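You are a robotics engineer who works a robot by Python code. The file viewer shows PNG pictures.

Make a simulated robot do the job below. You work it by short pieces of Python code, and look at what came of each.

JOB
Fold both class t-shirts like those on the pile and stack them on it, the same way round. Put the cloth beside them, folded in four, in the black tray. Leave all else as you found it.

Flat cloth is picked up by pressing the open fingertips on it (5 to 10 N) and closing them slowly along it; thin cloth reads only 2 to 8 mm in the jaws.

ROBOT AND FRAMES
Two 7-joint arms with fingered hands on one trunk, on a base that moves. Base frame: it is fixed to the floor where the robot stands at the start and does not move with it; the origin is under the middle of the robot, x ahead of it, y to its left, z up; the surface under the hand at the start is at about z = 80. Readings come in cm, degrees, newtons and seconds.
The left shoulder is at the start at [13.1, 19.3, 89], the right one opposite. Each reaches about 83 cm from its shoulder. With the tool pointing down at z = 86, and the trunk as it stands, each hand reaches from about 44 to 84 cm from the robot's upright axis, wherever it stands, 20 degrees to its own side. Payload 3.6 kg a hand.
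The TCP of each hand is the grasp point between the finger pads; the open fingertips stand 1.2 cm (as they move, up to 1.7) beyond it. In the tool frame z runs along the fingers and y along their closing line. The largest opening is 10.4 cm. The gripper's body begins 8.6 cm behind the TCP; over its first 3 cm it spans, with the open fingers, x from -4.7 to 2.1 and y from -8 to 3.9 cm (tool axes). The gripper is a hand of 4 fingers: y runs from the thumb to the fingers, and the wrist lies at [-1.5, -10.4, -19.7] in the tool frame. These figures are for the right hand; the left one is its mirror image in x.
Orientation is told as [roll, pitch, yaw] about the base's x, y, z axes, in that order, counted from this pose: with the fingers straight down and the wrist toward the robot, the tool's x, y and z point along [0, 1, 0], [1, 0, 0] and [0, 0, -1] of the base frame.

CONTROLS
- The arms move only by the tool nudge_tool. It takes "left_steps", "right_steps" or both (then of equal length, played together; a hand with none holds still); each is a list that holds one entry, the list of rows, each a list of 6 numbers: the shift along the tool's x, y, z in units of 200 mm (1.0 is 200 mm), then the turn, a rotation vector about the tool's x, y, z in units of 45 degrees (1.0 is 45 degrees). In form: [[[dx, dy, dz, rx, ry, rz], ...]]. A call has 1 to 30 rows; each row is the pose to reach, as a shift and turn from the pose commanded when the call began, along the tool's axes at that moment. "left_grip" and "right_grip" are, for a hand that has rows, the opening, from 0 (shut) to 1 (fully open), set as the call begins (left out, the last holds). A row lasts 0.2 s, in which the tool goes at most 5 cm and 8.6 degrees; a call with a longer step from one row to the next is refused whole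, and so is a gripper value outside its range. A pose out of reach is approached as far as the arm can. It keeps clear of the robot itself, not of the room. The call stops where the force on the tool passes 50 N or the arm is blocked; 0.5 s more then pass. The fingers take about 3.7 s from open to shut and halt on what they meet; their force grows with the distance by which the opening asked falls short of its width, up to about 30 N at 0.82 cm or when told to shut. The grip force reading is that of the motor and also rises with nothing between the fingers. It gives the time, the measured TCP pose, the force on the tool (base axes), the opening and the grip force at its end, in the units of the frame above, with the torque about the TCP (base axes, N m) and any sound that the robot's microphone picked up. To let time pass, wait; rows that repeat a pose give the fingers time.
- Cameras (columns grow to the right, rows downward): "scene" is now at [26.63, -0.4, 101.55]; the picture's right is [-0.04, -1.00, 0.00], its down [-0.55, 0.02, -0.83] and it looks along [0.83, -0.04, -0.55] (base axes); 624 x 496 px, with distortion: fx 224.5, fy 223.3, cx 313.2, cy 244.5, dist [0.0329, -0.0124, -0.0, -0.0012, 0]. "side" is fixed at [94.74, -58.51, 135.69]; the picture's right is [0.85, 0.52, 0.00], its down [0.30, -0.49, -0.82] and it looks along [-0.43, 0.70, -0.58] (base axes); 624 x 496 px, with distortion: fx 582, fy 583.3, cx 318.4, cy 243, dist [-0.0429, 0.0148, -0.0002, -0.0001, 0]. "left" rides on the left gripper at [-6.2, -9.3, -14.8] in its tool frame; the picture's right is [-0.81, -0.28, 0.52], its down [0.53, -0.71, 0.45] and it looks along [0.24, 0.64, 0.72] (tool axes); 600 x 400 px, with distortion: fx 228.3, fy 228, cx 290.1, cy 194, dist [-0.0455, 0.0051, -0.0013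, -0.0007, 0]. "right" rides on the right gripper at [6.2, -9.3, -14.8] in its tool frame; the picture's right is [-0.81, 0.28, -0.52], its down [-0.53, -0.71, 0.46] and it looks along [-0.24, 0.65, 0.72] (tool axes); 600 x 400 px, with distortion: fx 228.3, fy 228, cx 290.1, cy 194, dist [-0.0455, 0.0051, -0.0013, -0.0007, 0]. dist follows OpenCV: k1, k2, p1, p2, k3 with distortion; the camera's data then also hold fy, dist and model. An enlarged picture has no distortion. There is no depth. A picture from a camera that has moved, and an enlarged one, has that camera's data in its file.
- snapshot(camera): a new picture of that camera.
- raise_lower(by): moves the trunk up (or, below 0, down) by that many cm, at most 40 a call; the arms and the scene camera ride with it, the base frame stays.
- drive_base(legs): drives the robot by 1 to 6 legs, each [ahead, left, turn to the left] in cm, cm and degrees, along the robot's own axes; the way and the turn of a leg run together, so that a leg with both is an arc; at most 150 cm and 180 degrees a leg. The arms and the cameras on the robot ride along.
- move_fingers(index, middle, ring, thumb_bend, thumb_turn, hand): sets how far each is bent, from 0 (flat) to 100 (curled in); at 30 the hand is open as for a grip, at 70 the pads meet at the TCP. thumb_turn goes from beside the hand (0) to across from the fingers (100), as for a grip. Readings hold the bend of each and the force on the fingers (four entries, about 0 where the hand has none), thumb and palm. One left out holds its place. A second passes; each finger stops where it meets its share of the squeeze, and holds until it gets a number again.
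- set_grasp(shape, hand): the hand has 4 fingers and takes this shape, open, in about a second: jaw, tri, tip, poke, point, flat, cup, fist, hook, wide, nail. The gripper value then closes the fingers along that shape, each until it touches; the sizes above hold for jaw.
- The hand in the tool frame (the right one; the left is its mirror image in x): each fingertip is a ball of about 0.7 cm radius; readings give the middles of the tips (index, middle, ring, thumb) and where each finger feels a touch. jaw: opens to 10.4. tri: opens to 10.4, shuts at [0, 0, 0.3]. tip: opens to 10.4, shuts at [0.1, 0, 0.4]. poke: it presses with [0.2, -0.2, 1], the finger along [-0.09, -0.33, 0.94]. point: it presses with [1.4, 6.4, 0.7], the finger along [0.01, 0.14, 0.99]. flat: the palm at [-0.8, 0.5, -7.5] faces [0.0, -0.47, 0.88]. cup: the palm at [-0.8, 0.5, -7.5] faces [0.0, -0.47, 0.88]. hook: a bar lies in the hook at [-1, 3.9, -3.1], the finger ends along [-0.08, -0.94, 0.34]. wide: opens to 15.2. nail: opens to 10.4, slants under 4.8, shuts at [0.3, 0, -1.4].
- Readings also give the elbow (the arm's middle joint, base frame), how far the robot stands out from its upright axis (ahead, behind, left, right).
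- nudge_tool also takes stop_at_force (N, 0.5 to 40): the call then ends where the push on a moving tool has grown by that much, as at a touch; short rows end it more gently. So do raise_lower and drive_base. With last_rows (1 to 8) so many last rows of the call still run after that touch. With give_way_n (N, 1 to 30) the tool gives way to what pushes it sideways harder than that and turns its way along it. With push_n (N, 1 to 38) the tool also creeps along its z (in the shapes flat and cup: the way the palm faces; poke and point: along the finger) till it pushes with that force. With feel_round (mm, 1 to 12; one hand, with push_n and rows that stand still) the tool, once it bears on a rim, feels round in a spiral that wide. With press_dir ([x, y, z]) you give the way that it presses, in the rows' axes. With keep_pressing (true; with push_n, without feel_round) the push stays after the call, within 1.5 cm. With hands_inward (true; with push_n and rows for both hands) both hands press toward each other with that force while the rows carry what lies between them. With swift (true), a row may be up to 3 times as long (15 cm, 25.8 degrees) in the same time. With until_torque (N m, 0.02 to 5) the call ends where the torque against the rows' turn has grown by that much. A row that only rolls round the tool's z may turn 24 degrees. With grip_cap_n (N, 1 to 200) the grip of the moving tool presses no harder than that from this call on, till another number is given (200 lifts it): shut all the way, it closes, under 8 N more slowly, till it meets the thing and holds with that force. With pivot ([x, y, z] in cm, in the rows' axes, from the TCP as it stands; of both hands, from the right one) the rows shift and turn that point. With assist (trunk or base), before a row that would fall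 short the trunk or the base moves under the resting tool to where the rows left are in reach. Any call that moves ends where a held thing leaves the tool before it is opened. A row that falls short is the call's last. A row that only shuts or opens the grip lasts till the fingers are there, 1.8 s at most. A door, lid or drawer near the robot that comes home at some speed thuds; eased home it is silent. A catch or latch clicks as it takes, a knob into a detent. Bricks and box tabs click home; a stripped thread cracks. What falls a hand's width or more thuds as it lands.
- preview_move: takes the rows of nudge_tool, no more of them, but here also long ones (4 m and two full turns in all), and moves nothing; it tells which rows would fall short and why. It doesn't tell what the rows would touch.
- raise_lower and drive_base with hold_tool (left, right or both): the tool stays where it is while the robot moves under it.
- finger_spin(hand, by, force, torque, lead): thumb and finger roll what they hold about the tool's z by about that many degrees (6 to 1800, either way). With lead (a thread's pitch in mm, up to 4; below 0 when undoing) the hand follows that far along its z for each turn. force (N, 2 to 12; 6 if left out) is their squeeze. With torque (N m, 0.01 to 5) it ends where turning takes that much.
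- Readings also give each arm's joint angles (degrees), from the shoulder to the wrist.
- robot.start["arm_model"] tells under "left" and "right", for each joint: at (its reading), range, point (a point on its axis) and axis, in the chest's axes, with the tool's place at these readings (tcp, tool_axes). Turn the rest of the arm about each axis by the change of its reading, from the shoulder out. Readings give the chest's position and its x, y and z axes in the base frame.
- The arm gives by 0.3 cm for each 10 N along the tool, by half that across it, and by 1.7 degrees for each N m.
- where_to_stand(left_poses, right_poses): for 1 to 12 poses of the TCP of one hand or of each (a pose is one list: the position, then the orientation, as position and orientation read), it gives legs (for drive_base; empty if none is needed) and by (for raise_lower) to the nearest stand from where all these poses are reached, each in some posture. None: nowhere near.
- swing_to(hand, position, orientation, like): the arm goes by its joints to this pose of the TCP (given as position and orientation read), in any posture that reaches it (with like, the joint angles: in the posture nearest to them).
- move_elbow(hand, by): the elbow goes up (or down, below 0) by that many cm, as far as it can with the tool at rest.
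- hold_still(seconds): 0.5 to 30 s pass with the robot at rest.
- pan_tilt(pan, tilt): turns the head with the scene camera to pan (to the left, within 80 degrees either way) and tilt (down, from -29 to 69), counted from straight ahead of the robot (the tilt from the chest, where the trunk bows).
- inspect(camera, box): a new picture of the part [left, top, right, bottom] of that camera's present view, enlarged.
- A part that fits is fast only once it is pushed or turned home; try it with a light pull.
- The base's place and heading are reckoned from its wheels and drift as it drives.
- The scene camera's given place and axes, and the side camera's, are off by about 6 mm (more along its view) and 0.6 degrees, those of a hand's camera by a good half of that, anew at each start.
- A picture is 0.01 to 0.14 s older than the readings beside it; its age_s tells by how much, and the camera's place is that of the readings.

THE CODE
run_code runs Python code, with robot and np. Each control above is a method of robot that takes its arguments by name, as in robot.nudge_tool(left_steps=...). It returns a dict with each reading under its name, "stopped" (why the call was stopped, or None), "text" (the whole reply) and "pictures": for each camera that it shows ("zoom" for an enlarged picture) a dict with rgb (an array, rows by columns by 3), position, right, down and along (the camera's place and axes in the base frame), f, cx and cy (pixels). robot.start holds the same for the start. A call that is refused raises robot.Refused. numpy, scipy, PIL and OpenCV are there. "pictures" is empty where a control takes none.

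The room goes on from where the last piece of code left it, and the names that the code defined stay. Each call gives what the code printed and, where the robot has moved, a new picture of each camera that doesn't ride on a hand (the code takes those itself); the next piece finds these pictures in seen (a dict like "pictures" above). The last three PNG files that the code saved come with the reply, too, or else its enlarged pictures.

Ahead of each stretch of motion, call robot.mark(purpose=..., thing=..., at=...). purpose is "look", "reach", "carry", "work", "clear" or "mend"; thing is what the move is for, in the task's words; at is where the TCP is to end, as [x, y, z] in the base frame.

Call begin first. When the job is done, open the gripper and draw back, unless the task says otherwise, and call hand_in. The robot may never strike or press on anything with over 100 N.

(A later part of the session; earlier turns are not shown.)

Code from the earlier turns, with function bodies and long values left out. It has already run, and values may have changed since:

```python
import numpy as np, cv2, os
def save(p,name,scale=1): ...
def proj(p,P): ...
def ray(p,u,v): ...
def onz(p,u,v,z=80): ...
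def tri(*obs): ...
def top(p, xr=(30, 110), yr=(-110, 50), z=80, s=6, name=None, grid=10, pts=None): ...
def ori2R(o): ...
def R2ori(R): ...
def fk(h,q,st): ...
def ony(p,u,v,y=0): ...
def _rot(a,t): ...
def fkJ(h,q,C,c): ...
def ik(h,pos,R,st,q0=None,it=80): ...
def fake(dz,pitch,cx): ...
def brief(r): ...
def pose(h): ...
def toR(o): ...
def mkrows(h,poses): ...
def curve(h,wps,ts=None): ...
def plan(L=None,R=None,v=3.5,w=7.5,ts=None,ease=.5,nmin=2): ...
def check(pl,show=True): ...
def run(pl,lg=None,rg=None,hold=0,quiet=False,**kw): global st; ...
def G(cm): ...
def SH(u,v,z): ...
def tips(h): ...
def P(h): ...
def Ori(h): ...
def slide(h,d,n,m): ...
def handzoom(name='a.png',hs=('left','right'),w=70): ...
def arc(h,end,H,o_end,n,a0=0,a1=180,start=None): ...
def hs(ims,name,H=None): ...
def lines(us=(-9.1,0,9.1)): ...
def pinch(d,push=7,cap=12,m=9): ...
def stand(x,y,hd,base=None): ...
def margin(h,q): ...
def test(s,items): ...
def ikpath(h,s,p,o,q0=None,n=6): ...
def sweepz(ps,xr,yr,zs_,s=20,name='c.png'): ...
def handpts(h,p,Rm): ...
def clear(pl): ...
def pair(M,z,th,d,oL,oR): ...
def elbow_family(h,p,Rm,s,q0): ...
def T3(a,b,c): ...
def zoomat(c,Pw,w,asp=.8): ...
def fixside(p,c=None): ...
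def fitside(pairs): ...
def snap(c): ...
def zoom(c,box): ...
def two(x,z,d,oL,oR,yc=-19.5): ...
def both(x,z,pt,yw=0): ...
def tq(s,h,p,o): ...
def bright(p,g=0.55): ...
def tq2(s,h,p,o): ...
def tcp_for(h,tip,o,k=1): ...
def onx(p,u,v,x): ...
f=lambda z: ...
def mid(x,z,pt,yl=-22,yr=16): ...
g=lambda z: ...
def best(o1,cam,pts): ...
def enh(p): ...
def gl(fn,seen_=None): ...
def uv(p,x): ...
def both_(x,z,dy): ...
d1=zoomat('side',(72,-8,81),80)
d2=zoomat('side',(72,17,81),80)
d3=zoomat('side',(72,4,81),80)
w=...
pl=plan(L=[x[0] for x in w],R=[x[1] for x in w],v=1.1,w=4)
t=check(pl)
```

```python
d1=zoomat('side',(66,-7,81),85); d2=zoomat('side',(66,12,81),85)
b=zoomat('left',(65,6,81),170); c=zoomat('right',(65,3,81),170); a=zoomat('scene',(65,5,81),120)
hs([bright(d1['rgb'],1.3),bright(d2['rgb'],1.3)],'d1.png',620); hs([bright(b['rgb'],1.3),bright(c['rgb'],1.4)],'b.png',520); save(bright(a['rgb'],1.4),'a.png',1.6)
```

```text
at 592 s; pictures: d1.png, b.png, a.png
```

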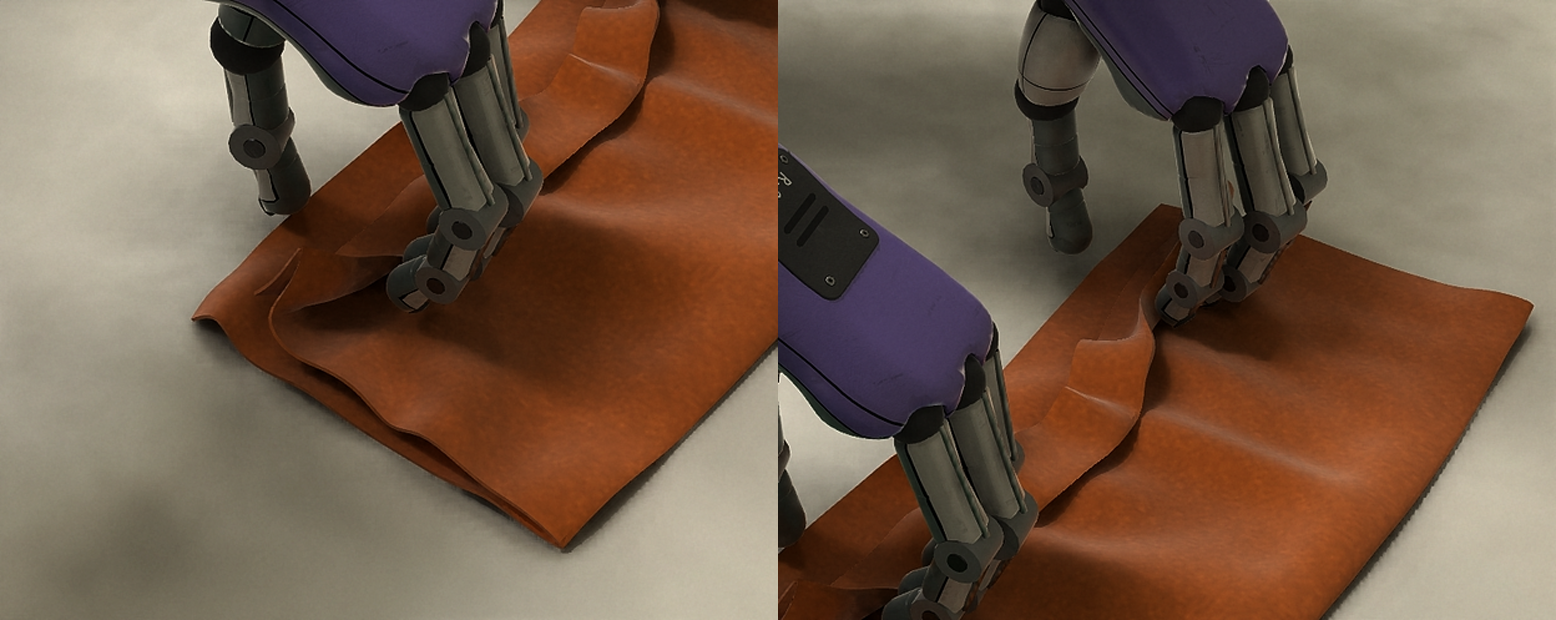

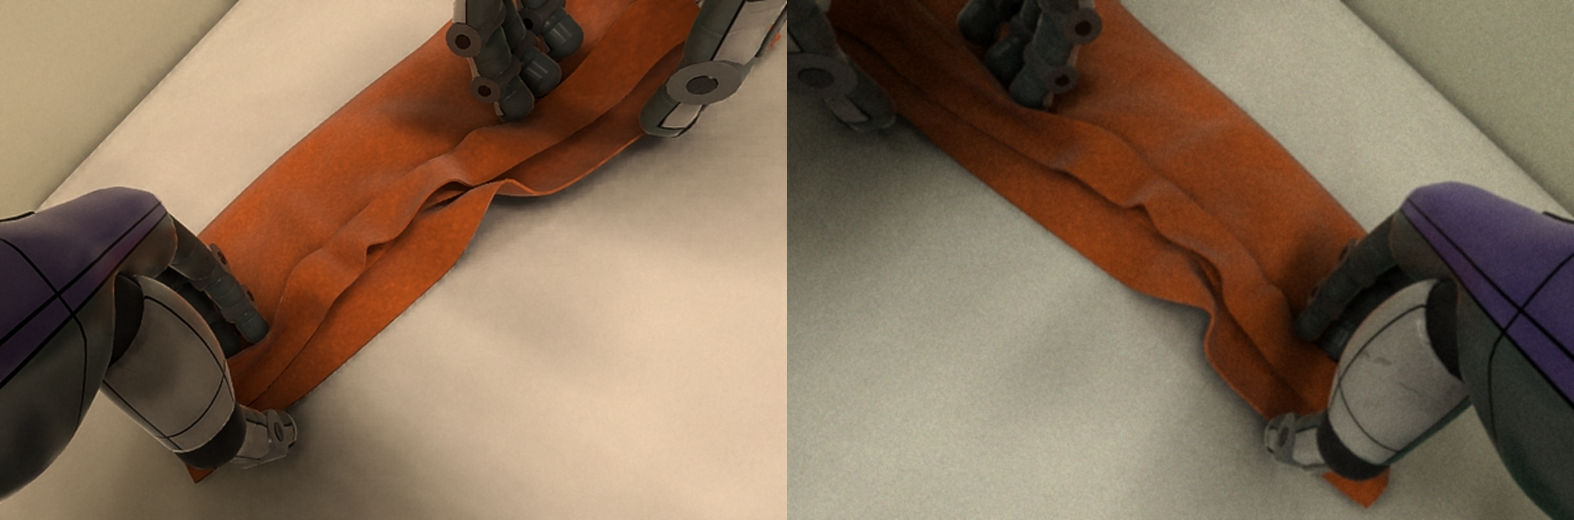

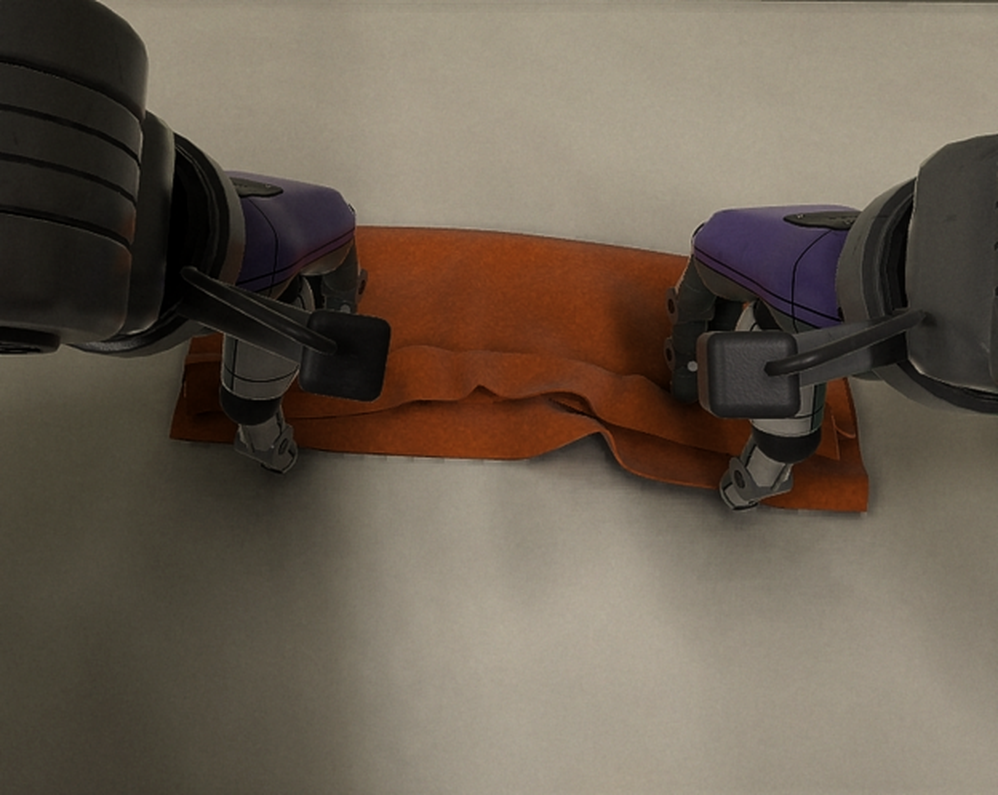

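```python
robot.mark(purpose="mend",thing="the cloth: pull the pleat out at both ends",at=[66,17,84.3])
pl=plan(L=[((65.2,13.8,83.2),(0,0,-8)),((66.3,16.8,84.5),(0,0,0))],R=[((65.2,-4.3,83.2),(0,0,8)),((65.2,-7.6,84.5),(0,0,-3))],v=1.6,w=4)
t=check(pl); clear(pl)
if t.startswith('every'):
    run(pl,lg=G(2.3),rg=G(2.3))
    d1=zoomat('side',(66,-7,81),85); d2=zoomat('side',(66,15,81),85)
    b=zoomat('left',(66,13,81),200); c=zoomat('right',(65,-4,81),200); a=zoomat('scene',(65,5,81),120)
    hs([bright(d1['rgb'],1.3),bright(d2['rgb'],1.3)],'d1.png',620); hs([bright(b['rgb'],1.3),bright(c['rgb'],1.4)],'b.png',520)
    t1=top(b,(58,80),(0,24),80.7,26,None,grid=2,pts=list(tips('left'))); t2=top(c,(58,80),(-14,10),80.7,26,None,grid=2,pts=list(tips('right')))
    hs([np.array(t1),np.array(t2)],'t.png',572)
```

```text
left 5 rows; ik err 0.03 elbow min z 100.6 q [127.  48. -84. 133.  57. -90.  82.]
right 5 rows; ik err 0.03 elbow min z 99.6 q [ 123.   53.  -80.  137. -123.   94.  -96.]
every row is in reach
left fingertips at the last pose, as now bent (base frame): [[68.8, 16.1, 84.1], [68.9, 17.8, 84.1], [68.8, 19.4, 84.5], [63.6, 16.7, 84.3]]
right fingertips at the last pose, as now bent (base frame): [[67.8, -7.2, 84.1], [67.7, -8.9, 84.1], [67.7, -10.6, 84.5], [62.5, -7.5, 84.2]]
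arm-arm clearance 3.5 (1, 6, 6)
{'clock': 593.0, 'stopped': None, 'robot x, y, heading': [17.93, 4.96, 1.0], 'chest position': [25.98, 5.38, 102.77]}
left pos [66.24, 16.75, 84.55] ori [0.0, 0.1, 0.0] F [0.5, 0.5, -0.2] open 2.11 gf 0.0 ff [0.0, 0.0, 0.0, 0.0, 0.0, 0.0] elb [49.7, 46.4, 101.6]
right pos [65.19, -7.61, 84.55] ori [0.1, -0.1, -2.8] F [-0.1, 0.2, 0.4] open 2.18 gf 0.1 ff [0.1, 0.1, 0.0, 0.1, 0.0, 0.0] elb [49.2, -36.9, 100.9]
at 593 s; pictures: scene, side, d1.png, b.png, t.png
```

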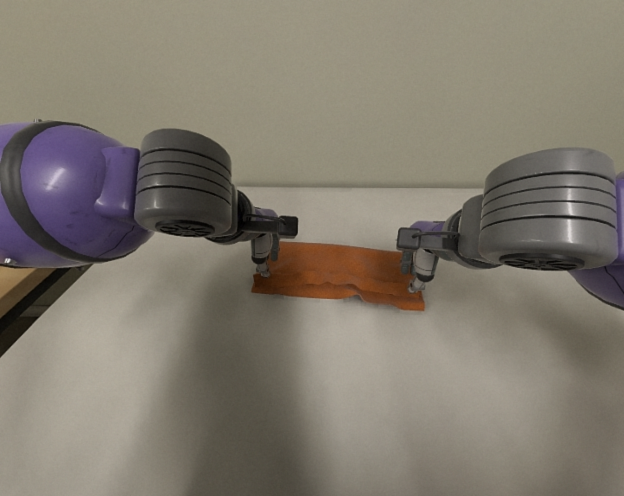

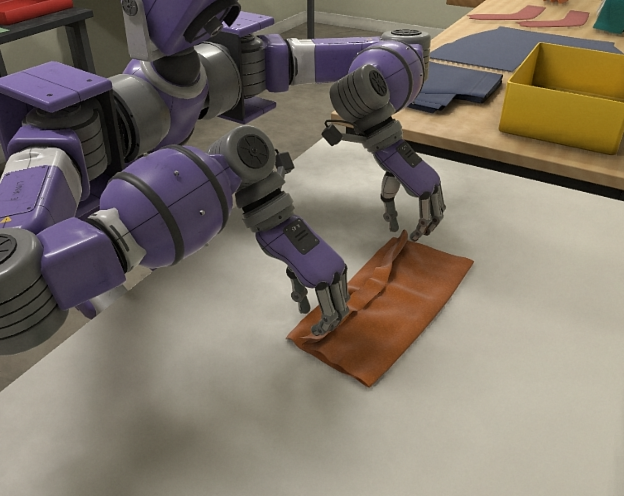

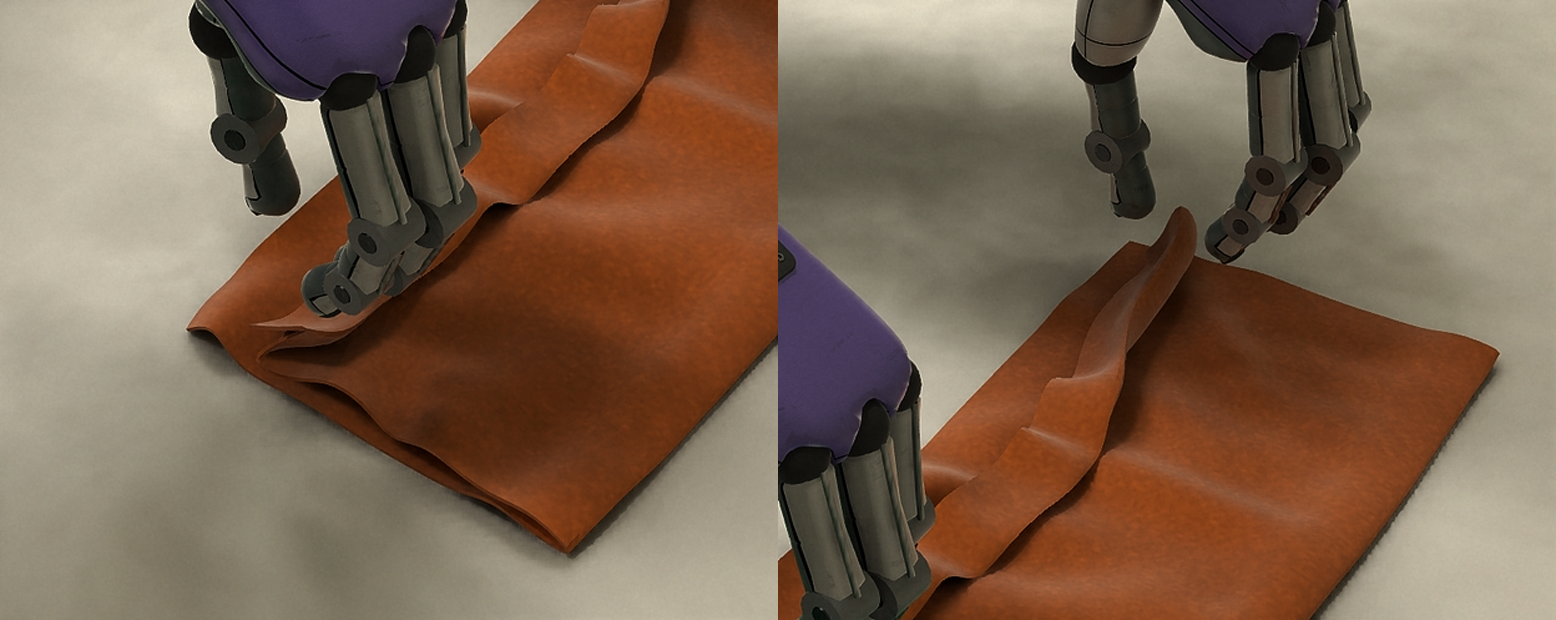

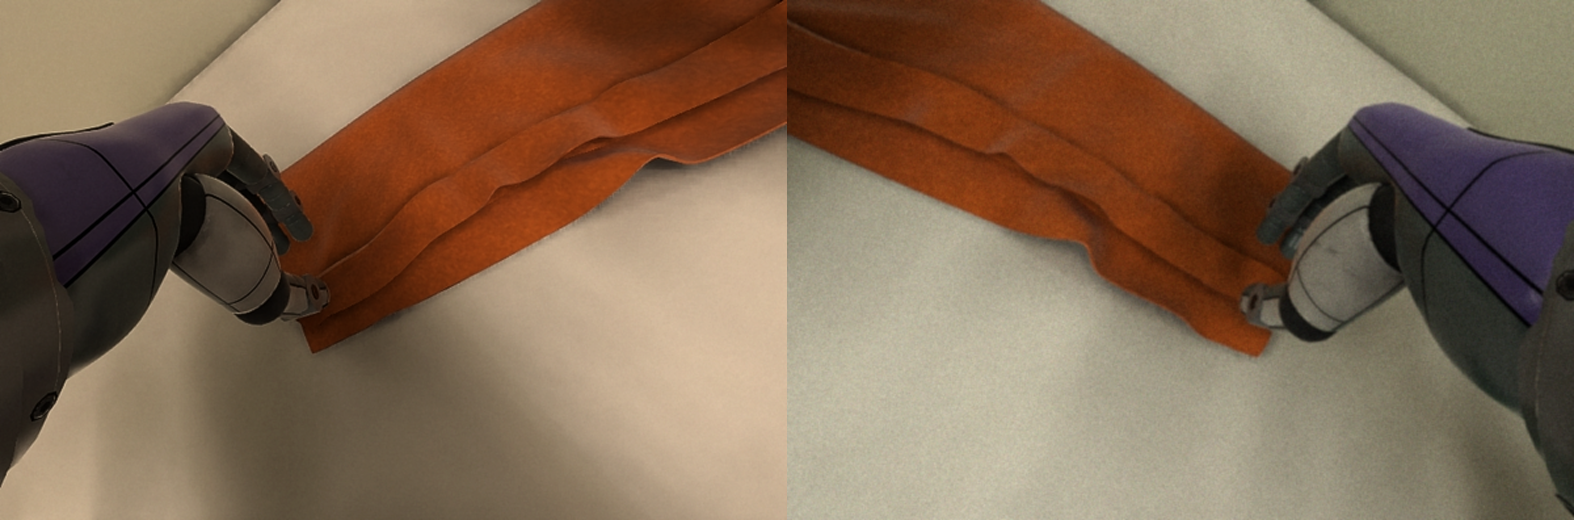

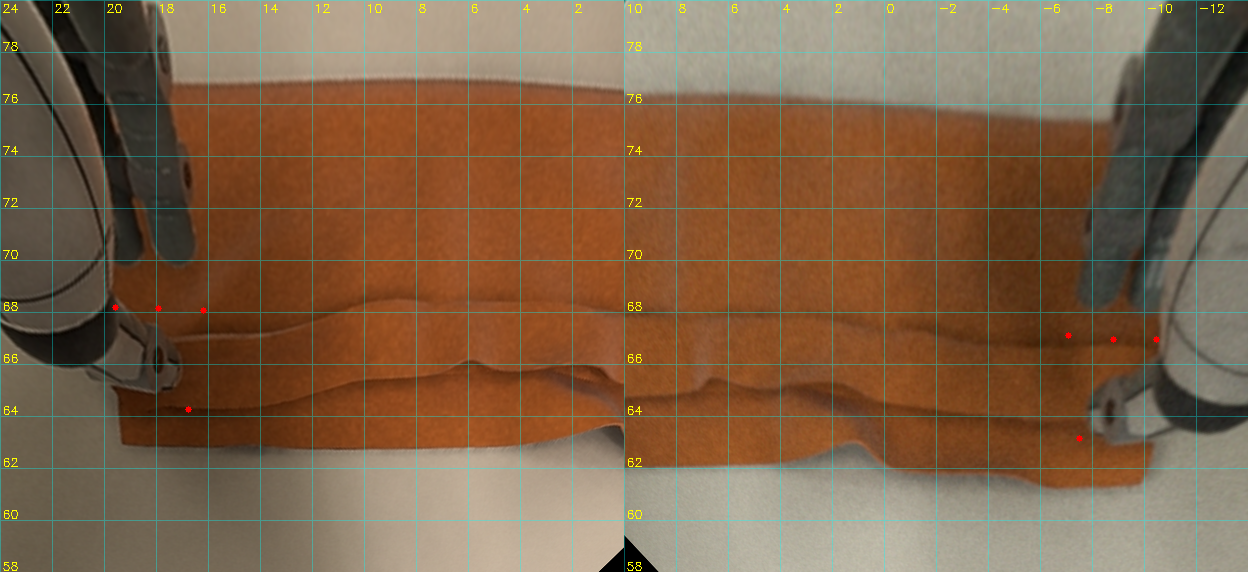

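```python
oL=(0,3,0); oR=(0,3,-3)
eL=tcp_for('left',np.array([64.7,16.7,81.6]),oL,3); eR=tcp_for('right',np.array([64.75,-7.5,81.6]),oR,3)
print(eL,eR)
pl=plan(L=[(eL+[0,0,1.6],oL),(eL,oL)],R=[(eR+[0,0,1.6],oR),(eR,oR)],v=1.0,w=3)
run(pl,quiet=True)
Z=[[0,0,0,0,0,0]]
st=robot.nudge_tool(left_steps=[Z*7],right_steps=[Z*7],push_n=5)
brief(st); print(np.round(tips('left'),2),np.round(tips('right'),2))
print({k:v for k,v in st.items() if 'torque' in k})
print([k for k in st.keys()])
d1=zoomat('side',(66,-7,81),85); d2=zoomat('side',(66,15,81),85)
b=zoomat('left',(66,13,81),200); c=zoomat('right',(65,-4,81),200)
hs([bright(d1['rgb'],1.3),bright(d2['rgb'],1.3)],'d1.png',560); hs([bright(b['rgb'],1.3),bright(c['rgb'],1.4)],'b.png',500)
```

```text
[66.70611372 16.71       81.85535808] [66.79957039 -7.58738599 81.76286462]
{'clock': 596.2, 'stopped': None, 'robot x, y, heading': [17.93, 4.96, 1.0], 'chest position': [25.94, 5.37, 102.72]}
left pos [66.76, 16.69, 81.43] ori [0.0, 2.7, 0.0] F [0.4, 0.9, 5.8] open 2.05 gf 0.1 ff [0.1, 0.1, 0.0, 0.0, 0.0, 0.0] elb [50.0, 46.2, 100.4]
right pos [66.85, -7.62, 81.4] ori [-0.4, 2.7, -3.1] F [0.1, -0.4, 3.9] open 2.35 gf 0.1 ff [0.0, 0.1, 0.0, 0.1, 0.1, 0.0] elb [49.7, -36.3, 99.5]
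[[68.58 16.1  81.09]
 [68.58 17.86 80.9 ]
 [68.7  19.48 81.31]
 [64.76 16.68 81.16]] [[ 68.59  -7.14  80.92]
 [ 68.68  -8.88  81.04]
 [ 68.59 -10.51  81.35]
 [ 64.8   -7.53  81.23]]
{}
['stopped', 'text', 'clock', 'left_position', 'left_orientation', 'left_ft_force', 'left_mean force', 'left_moment', 'left_opening', 'left_grasp_force', 'left_shape', 'left_bend', 'left_finger forces', 'left_fingertips', 'left_joint angles', 'left_elbow', 'right_position', 'right_orientation', 'right_ft_force', 'right_mean force', 'right_moment', 'right_opening', 'right_grasp_force', 'right_shape', 'right_bend', 'right_finger forces', 'right_fingertips', 'right_joint angles', 'right_elbow', "left joints allow a turn about the tool's z of", "right joints allow a turn about the tool's z of", 'trunk travel left (down, up)', 'robot x, y, heading', 'stands out', 'chest position', 'chest axes', 'head pan, tilt', 'pictures']
at 596 s; pictures: scene, side, d1.png, b.png
```

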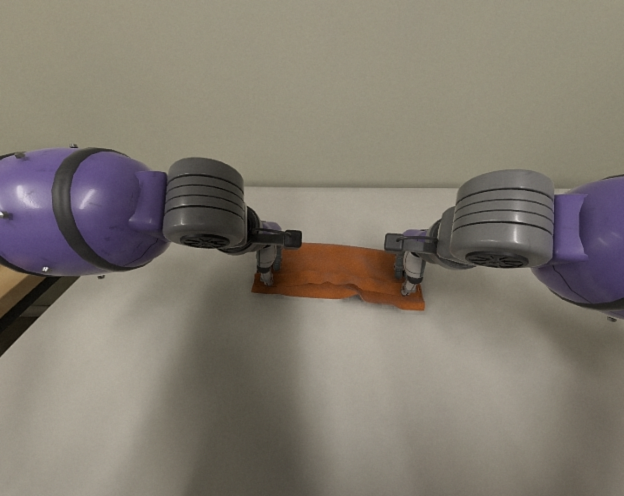

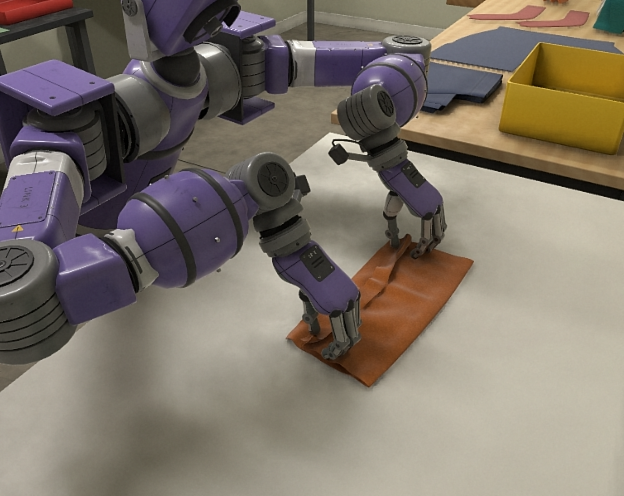

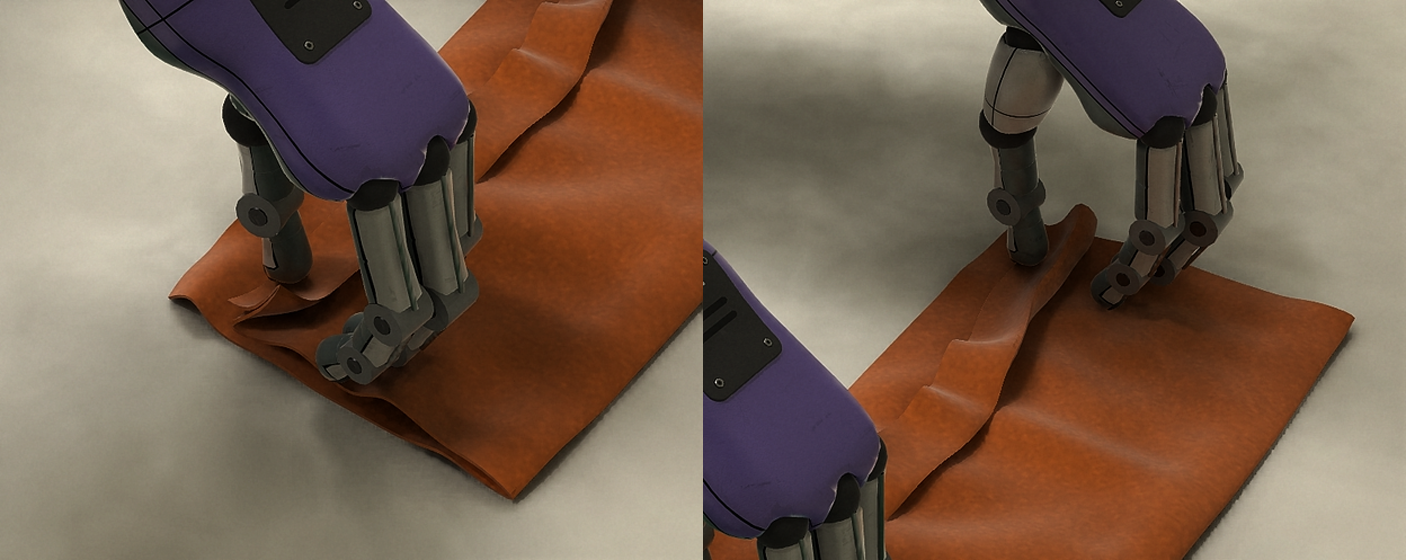

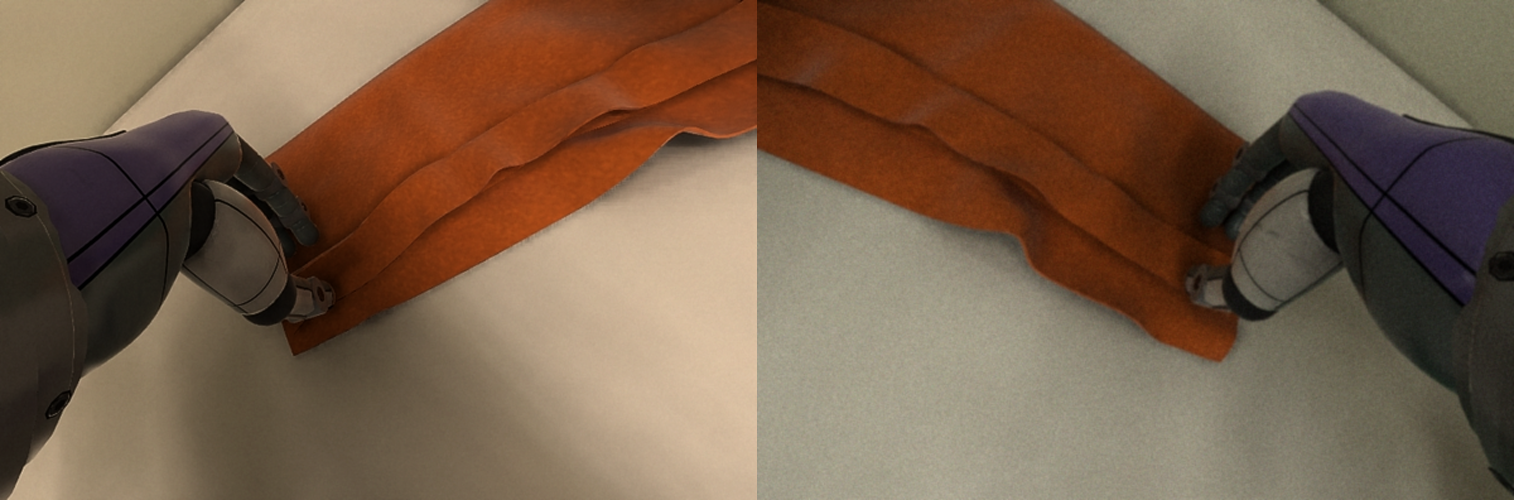

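```python
print(st['left_moment'],st['right_moment'])
pl=plan(L=[((66.6,16.9,81.36),(0,0,0)),((65.3,17.55,81.33),(0,-0.5,0))],R=[((66.6,-7.8,81.3),(0,0,-2)),((64.95,-8.5,81.27),(0,-0.5,0))],v=0.36,w=2.5)
print({k:len(v) for k,v in pl.items()})
run(pl,lg=G(5.0),rg=G(6.0),hold=1,push_n=5)
print(st['left_moment'],st['right_moment']); print(np.round(tips('left'),2),np.round(tips('right'),2))
d=zoomat('side',(68,4,81),200)
b=zoomat('left',(66,11,81),260); c=zoomat('right',(65,-2,81),260)
save(bright(d['rgb'],1.25),'d1.png',1.6); hs([bright(b['rgb'],1.3),bright(c['rgb'],1.4)],'b.png',500)
t1=top(b,(58,80),(0,24),80.5,26,None,grid=2); t2=top(c,(58,80),(-14,10),80.5,26,None,grid=2)
hs([np.array(t1),np.array(t2)],'t.png',572)
```

```text
[-0.08, -0.08, -0.03] [0.0, 0.0, 0.0]
{'left': 10, 'right': 10}
{'clock': 598.9, 'stopped': None, 'robot x, y, heading': [17.93, 4.96, 1.0], 'chest position': [25.96, 5.38, 102.72]}
left pos [65.35, 17.56, 81.29] ori [0.0, -0.7, -0.1] F [1.1, 0.1, 4.7] open 4.97 gf 0.0 ff [0.0, 0.0, 0.0, 0.0, 0.1, 0.1] elb [48.7, 47.4, 99.9]
right pos [64.97, -8.47, 81.27] ori [0.1, -0.9, 0.3] F [1.1, 1.3, 5.8] open 6.01 gf 0.1 ff [0.1, 0.1, 0.0, 0.1, 0.1, 0.0] elb [47.6, -38.2, 99.2]
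[-0.06, -0.11, -0.08] [-0.03, -0.13, 0.06]
[[68.54 16.98 80.95]
 [68.53 18.56 80.92]
 [68.65 20.36 81.35]
 [62.03 17.58 80.9 ]] [[ 68.69  -7.82  80.94]
 [ 68.56  -9.59  80.95]
 [ 68.63 -11.27  81.41]
 [ 61.15  -8.59  80.93]]
at 599 s; pictures: scene, side, d1.png, b.png, t.png
```

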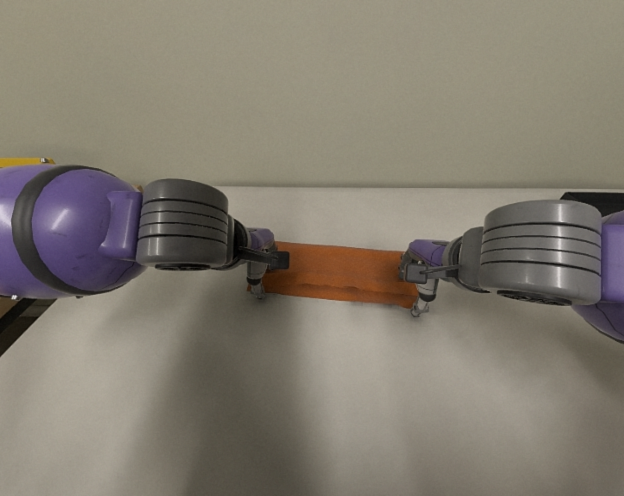

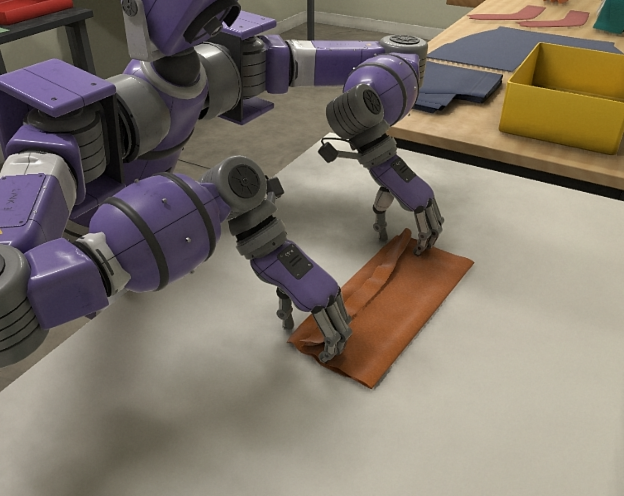

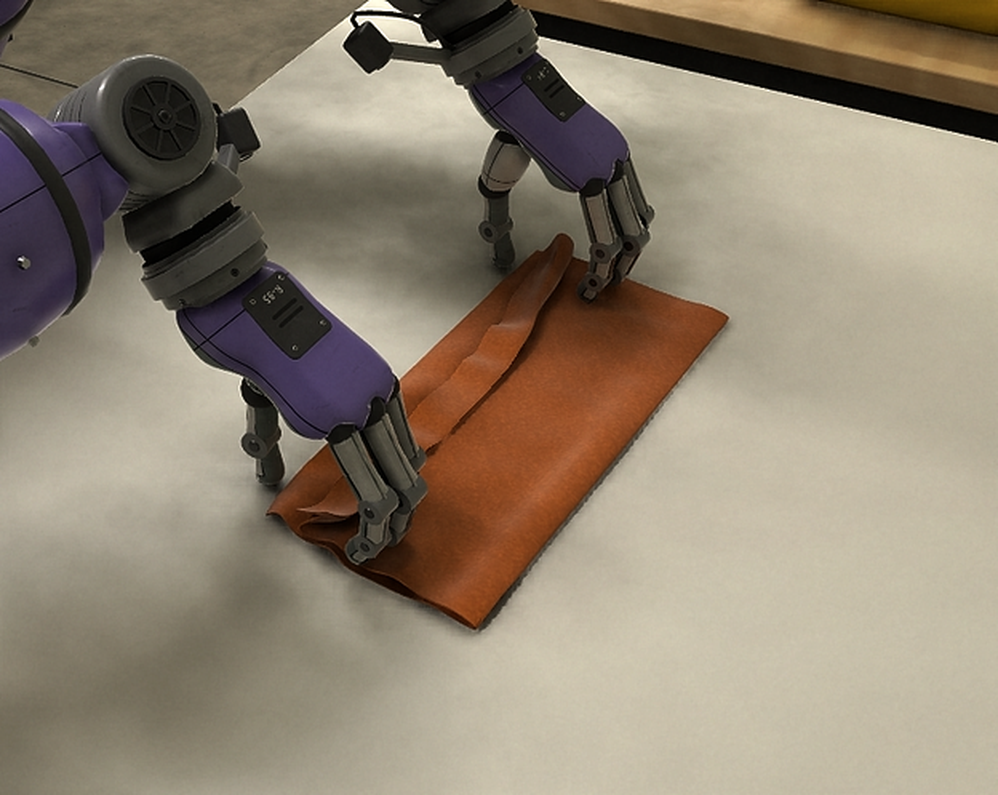

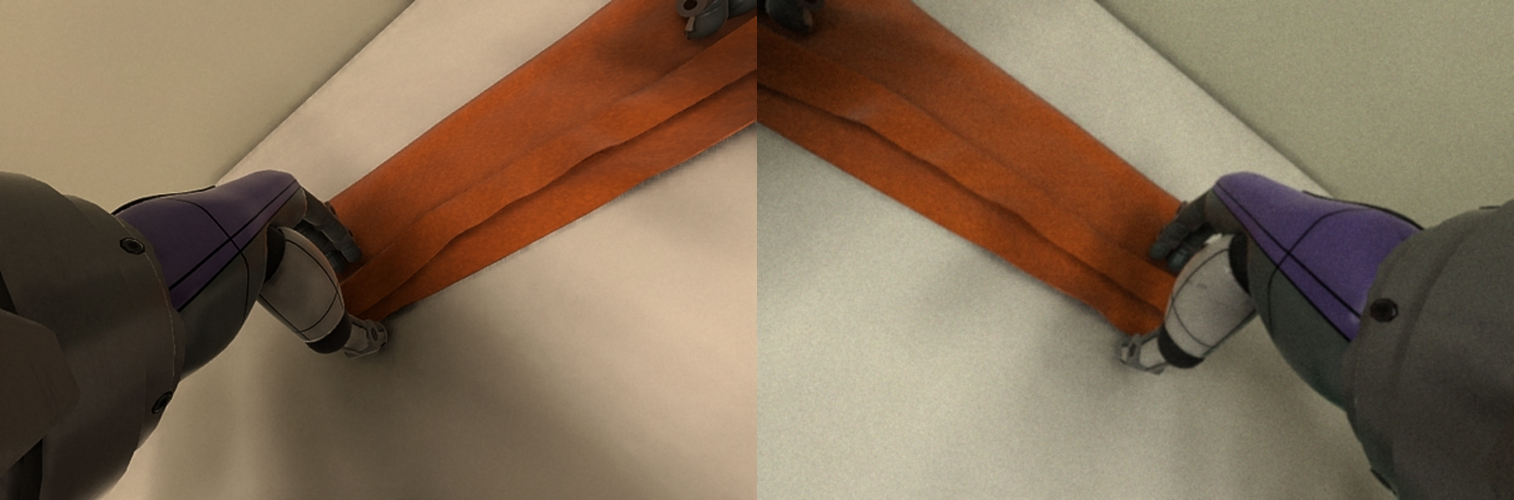

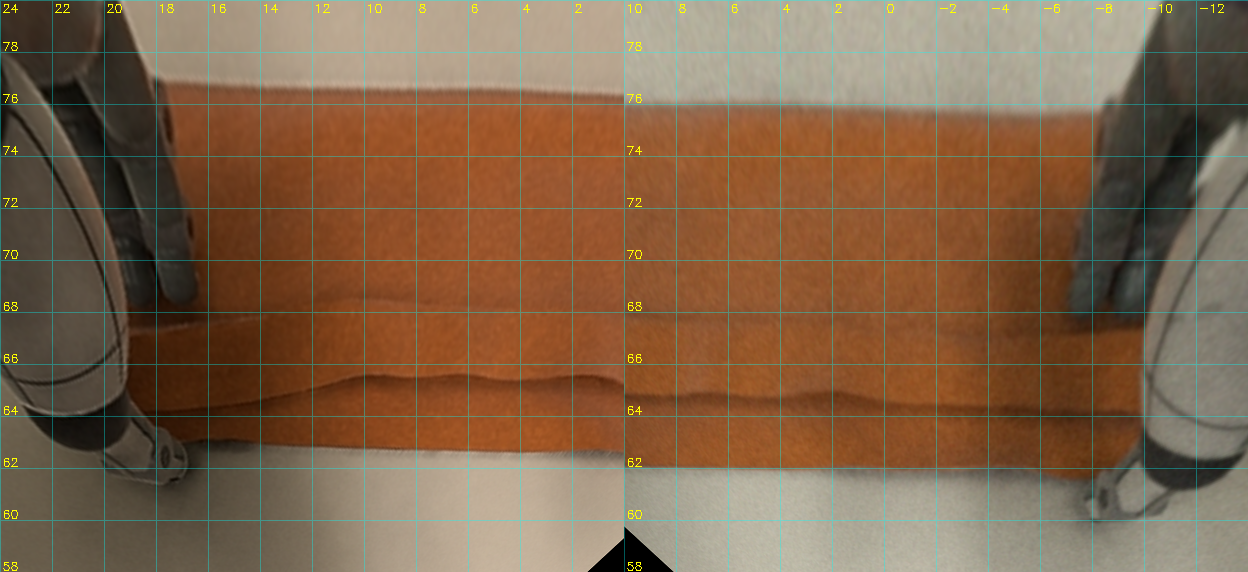

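```python
robot.mark(purpose="mend",thing="the cloth: take it by the ends of its fold",at=[75.4,18.2,81.3])
oL=(0,0,-1); oR=(0,0,-1)
pl=plan(L=[((65.6,17.6,83.4),oL),((70,18,85.3),oL),((74.9,18.2,84),oL),((75.4,18.2,82.2),oL)],
        R=[((65.2,-8.5,83.4),oR),((69.6,-8.7,85.3),oR),((74.4,-8.8,84),oR),((74.9,-8.8,82.2),oR)],v=1.8,w=4)
t=check(pl); clear(pl)
if t.startswith('every'):
    run(plan(L=[((65.45,17.6,82.6),oL)],R=[((65.1,-8.5,82.6),oR)],v=1.5),quiet=True)
    pl=plan(L=[((66.5,17.7,84.6),oL),((70.5,18,85.3),oL),((74.9,18.2,84),oL),((75.4,18.2,82.2),oL)],
        R=[((66.1,-8.5,84.6),oR),((70.1,-8.7,85.3),oR),((74.4,-8.8,84),oR),((74.9,-8.8,82.2),oR)],v=1.8,w=4)
    run(pl,lg=G(2.3),rg=G(2.3))
    print(np.round(tips('left'),1),np.round(tips('right'),1))
    d1=zoomat('side',(75,-8,81),85); d2=zoomat('side',(75,17,81),85)
    b=zoomat('left',(75,14,81),200); c=zoomat('right',(75,-5,81),200)
    hs([bright(d1['rgb'],1.3),bright(d2['rgb'],1.3)],'d1.png',560)
    t1=top(b,(62,82),(4,24),80.5,28,None,grid=2,pts=list(tips('left'))); t2=top(c,(62,82),(-14,6),80.5,28,None,grid=2,pts=list(tips('right')))
    hs([np.array(t1),np.array(t2)],'t.png',560)
```

```text
left 12 rows; ik err 0.04 elbow min z 100.4 q [124.  45. -85. 113.  55. -78.  68.]
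right 12 rows; ik err 0.04 elbow min z 99.6 q [ 121.   50.  -82.  116. -126.   81. -111.]
every row is in reach
left fingertips at the last pose, as now bent (base frame): [[78.5, 17.6, 81.4], [78.4, 19.2, 81.4], [78.6, 21.0, 81.8], [72.0, 18.3, 81.6]]
right fingertips at the last pose, as now bent (base frame): [[78.5, -8.4, 81.4], [78.4, -10.1, 81.4], [78.5, -11.8, 81.8], [71.0, -8.8, 81.6]]
arm-arm clearance 8.9 (1, 6, 6)
{'clock': 602.2, 'stopped': None, 'robot x, y, heading': [17.93, 4.96, 1.0], 'chest position': [25.98, 5.37, 102.78]}
left pos [75.4, 18.2, 82.22] ori [-0.2, -0.1, -0.9] F [-0.1, 0.5, 0.0] open 2.4 gf 0.0 ff [0.0, 0.1, 0.0, 0.0, 0.1, 0.0] elb [50.9, 45.1, 100.1]
right pos [74.85, -8.89, 82.17] ori [0.1, 0.2, -1.1] F [0.0, 0.1, 0.4] open 2.18 gf 0.0 ff [0.1, 0.0, 0.0, 0.0, 0.1, 0.0] elb [50.5, -35.5, 99.2]
[[77.2 17.5 81.8]
 [77.3 19.2 81.9]
 [77.3 20.9 82.2]
 [73.5 18.2 81.9]] [[ 76.7  -8.4  81.8]
 [ 76.6 -10.   81.8]
 [ 76.8 -11.7  82.2]
 [ 72.8  -8.8  81.9]]
at 602 s; pictures: scene, side, d1.png, t.png
```

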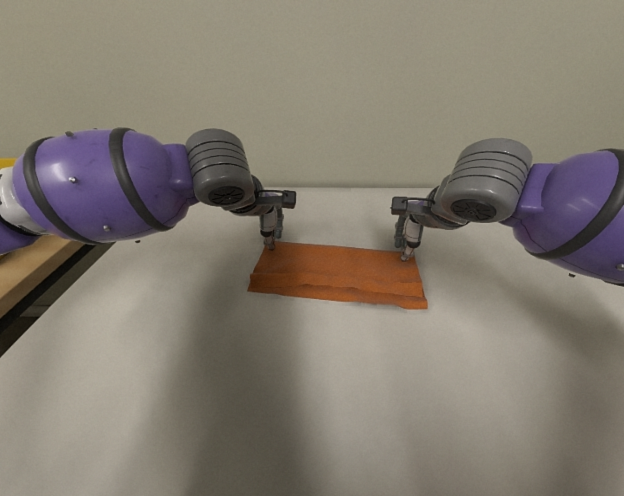

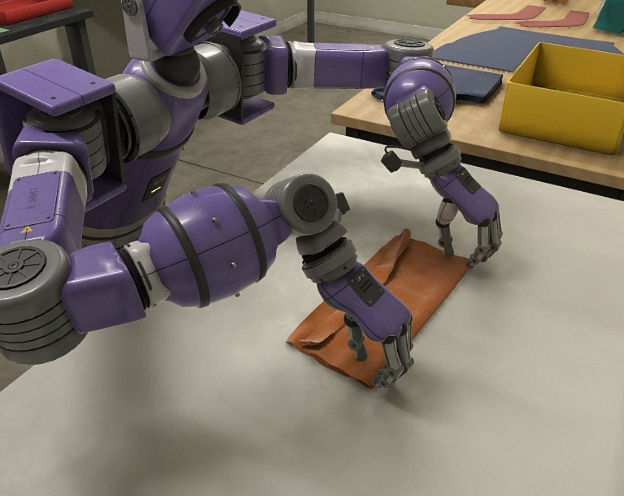

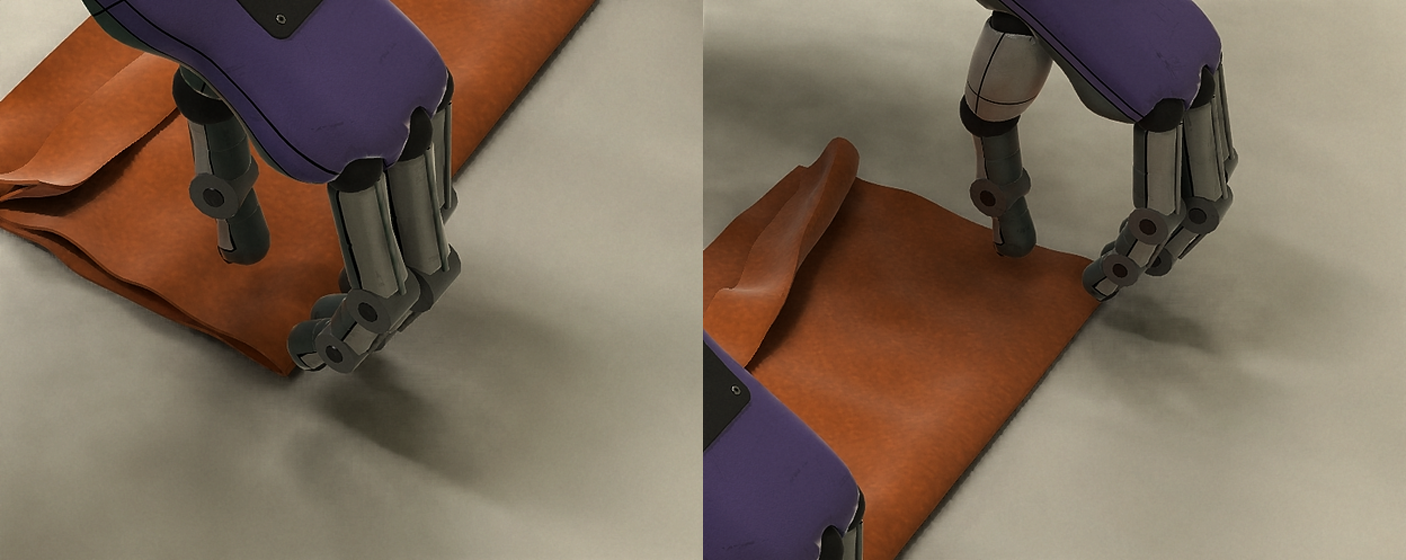

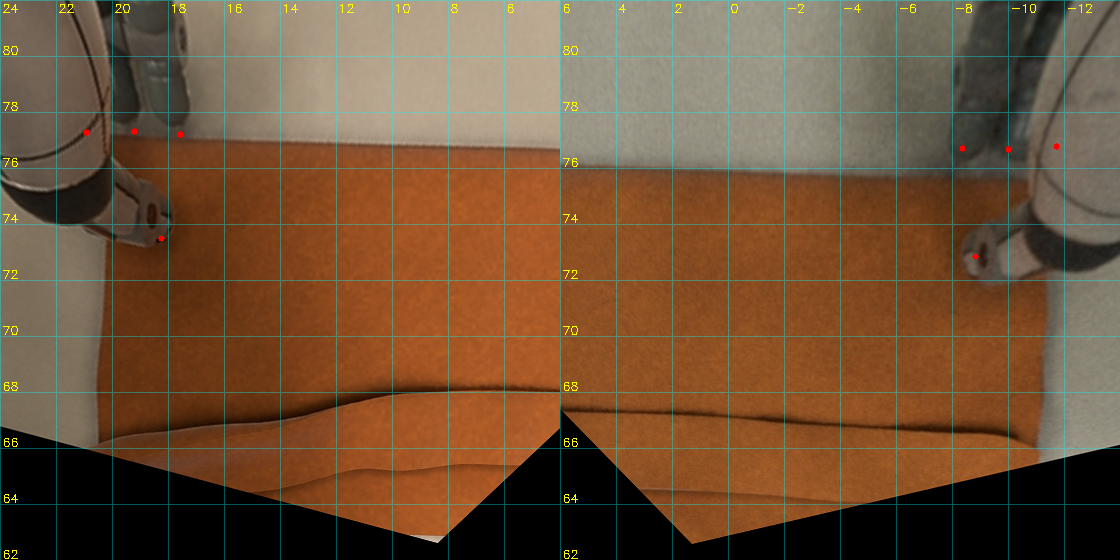

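```python
run(plan(L=[((75.5,18.2,81.7),(0,0,-1))],R=[((74.95,-8.8,81.7),(0,0,-1))],v=1.0),quiet=True)
pinch({'left':-0.8,'right':-0.8},push=7,cap=12,m=7)
d1=zoomat('side',(74,-8,81),85); d2=zoomat('side',(74,17,81),85)
b=zoomat('left',(74,14,81),170); c=zoomat('right',(74,-5,81),170)
hs([bright(d1['rgb'],1.3),bright(d2['rgb'],1.3)],'d1.png',560); hs([bright(b['rgb'],1.3),bright(c['rgb'],1.4)],'b.png',480)
```

```text
left down [75.49 18.2  81.3 ] [-0.6, 0.4, 8.1] [[77.3, 17.5, 80.8], [77.4, 19.2, 81.0], [77.4, 20.9, 81.3], [73.6, 18.3, 81.0]]
right down [74.94 -8.78 81.31] [-0.7, 0.4, 7.7] [[76.8, -8.3, 80.9], [76.7, -9.9, 80.9], [76.9, -11.6, 81.3], [73.1, -8.7, 81.0]]
{'clock': 606.3, 'stopped': None, 'robot x, y, heading': [17.93, 4.96, 1.0], 'chest position': [25.9, 5.38, 102.78]}
left pos [74.72, 18.18, 81.34] ori [0.3, -0.4, -0.9] F [1.4, -1.5, 5.3] open 0.0 gf 11.6 ff [0.0, 0.0, 0.1, 0.0, 0.0, 0.0] elb [50.7, 45.3, 99.6]
right pos [74.23, -8.76, 81.4] ori [0.0, -0.2, -1.1] F [-0.6, 2.1, 7.5] open 0.0 gf 11.2 ff [0.0, 0.0, 0.0, 0.0, 0.0, 0.0] elb [50.3, -35.6, 98.8]
left [[-0.69, 0.03, 0.26], [1.1, 0.35, 0.48], [2.72, -0.05, 0.04], [0.09, -0.6, 0.32]]
right [[0.69, 0.2, 0.43], [-1.21, 0.24, 0.45], [-2.72, 0.05, 0.02], [-0.01, -0.99, 0.34]]
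at 607 s; pictures: scene, side, d1.png, b.png
```

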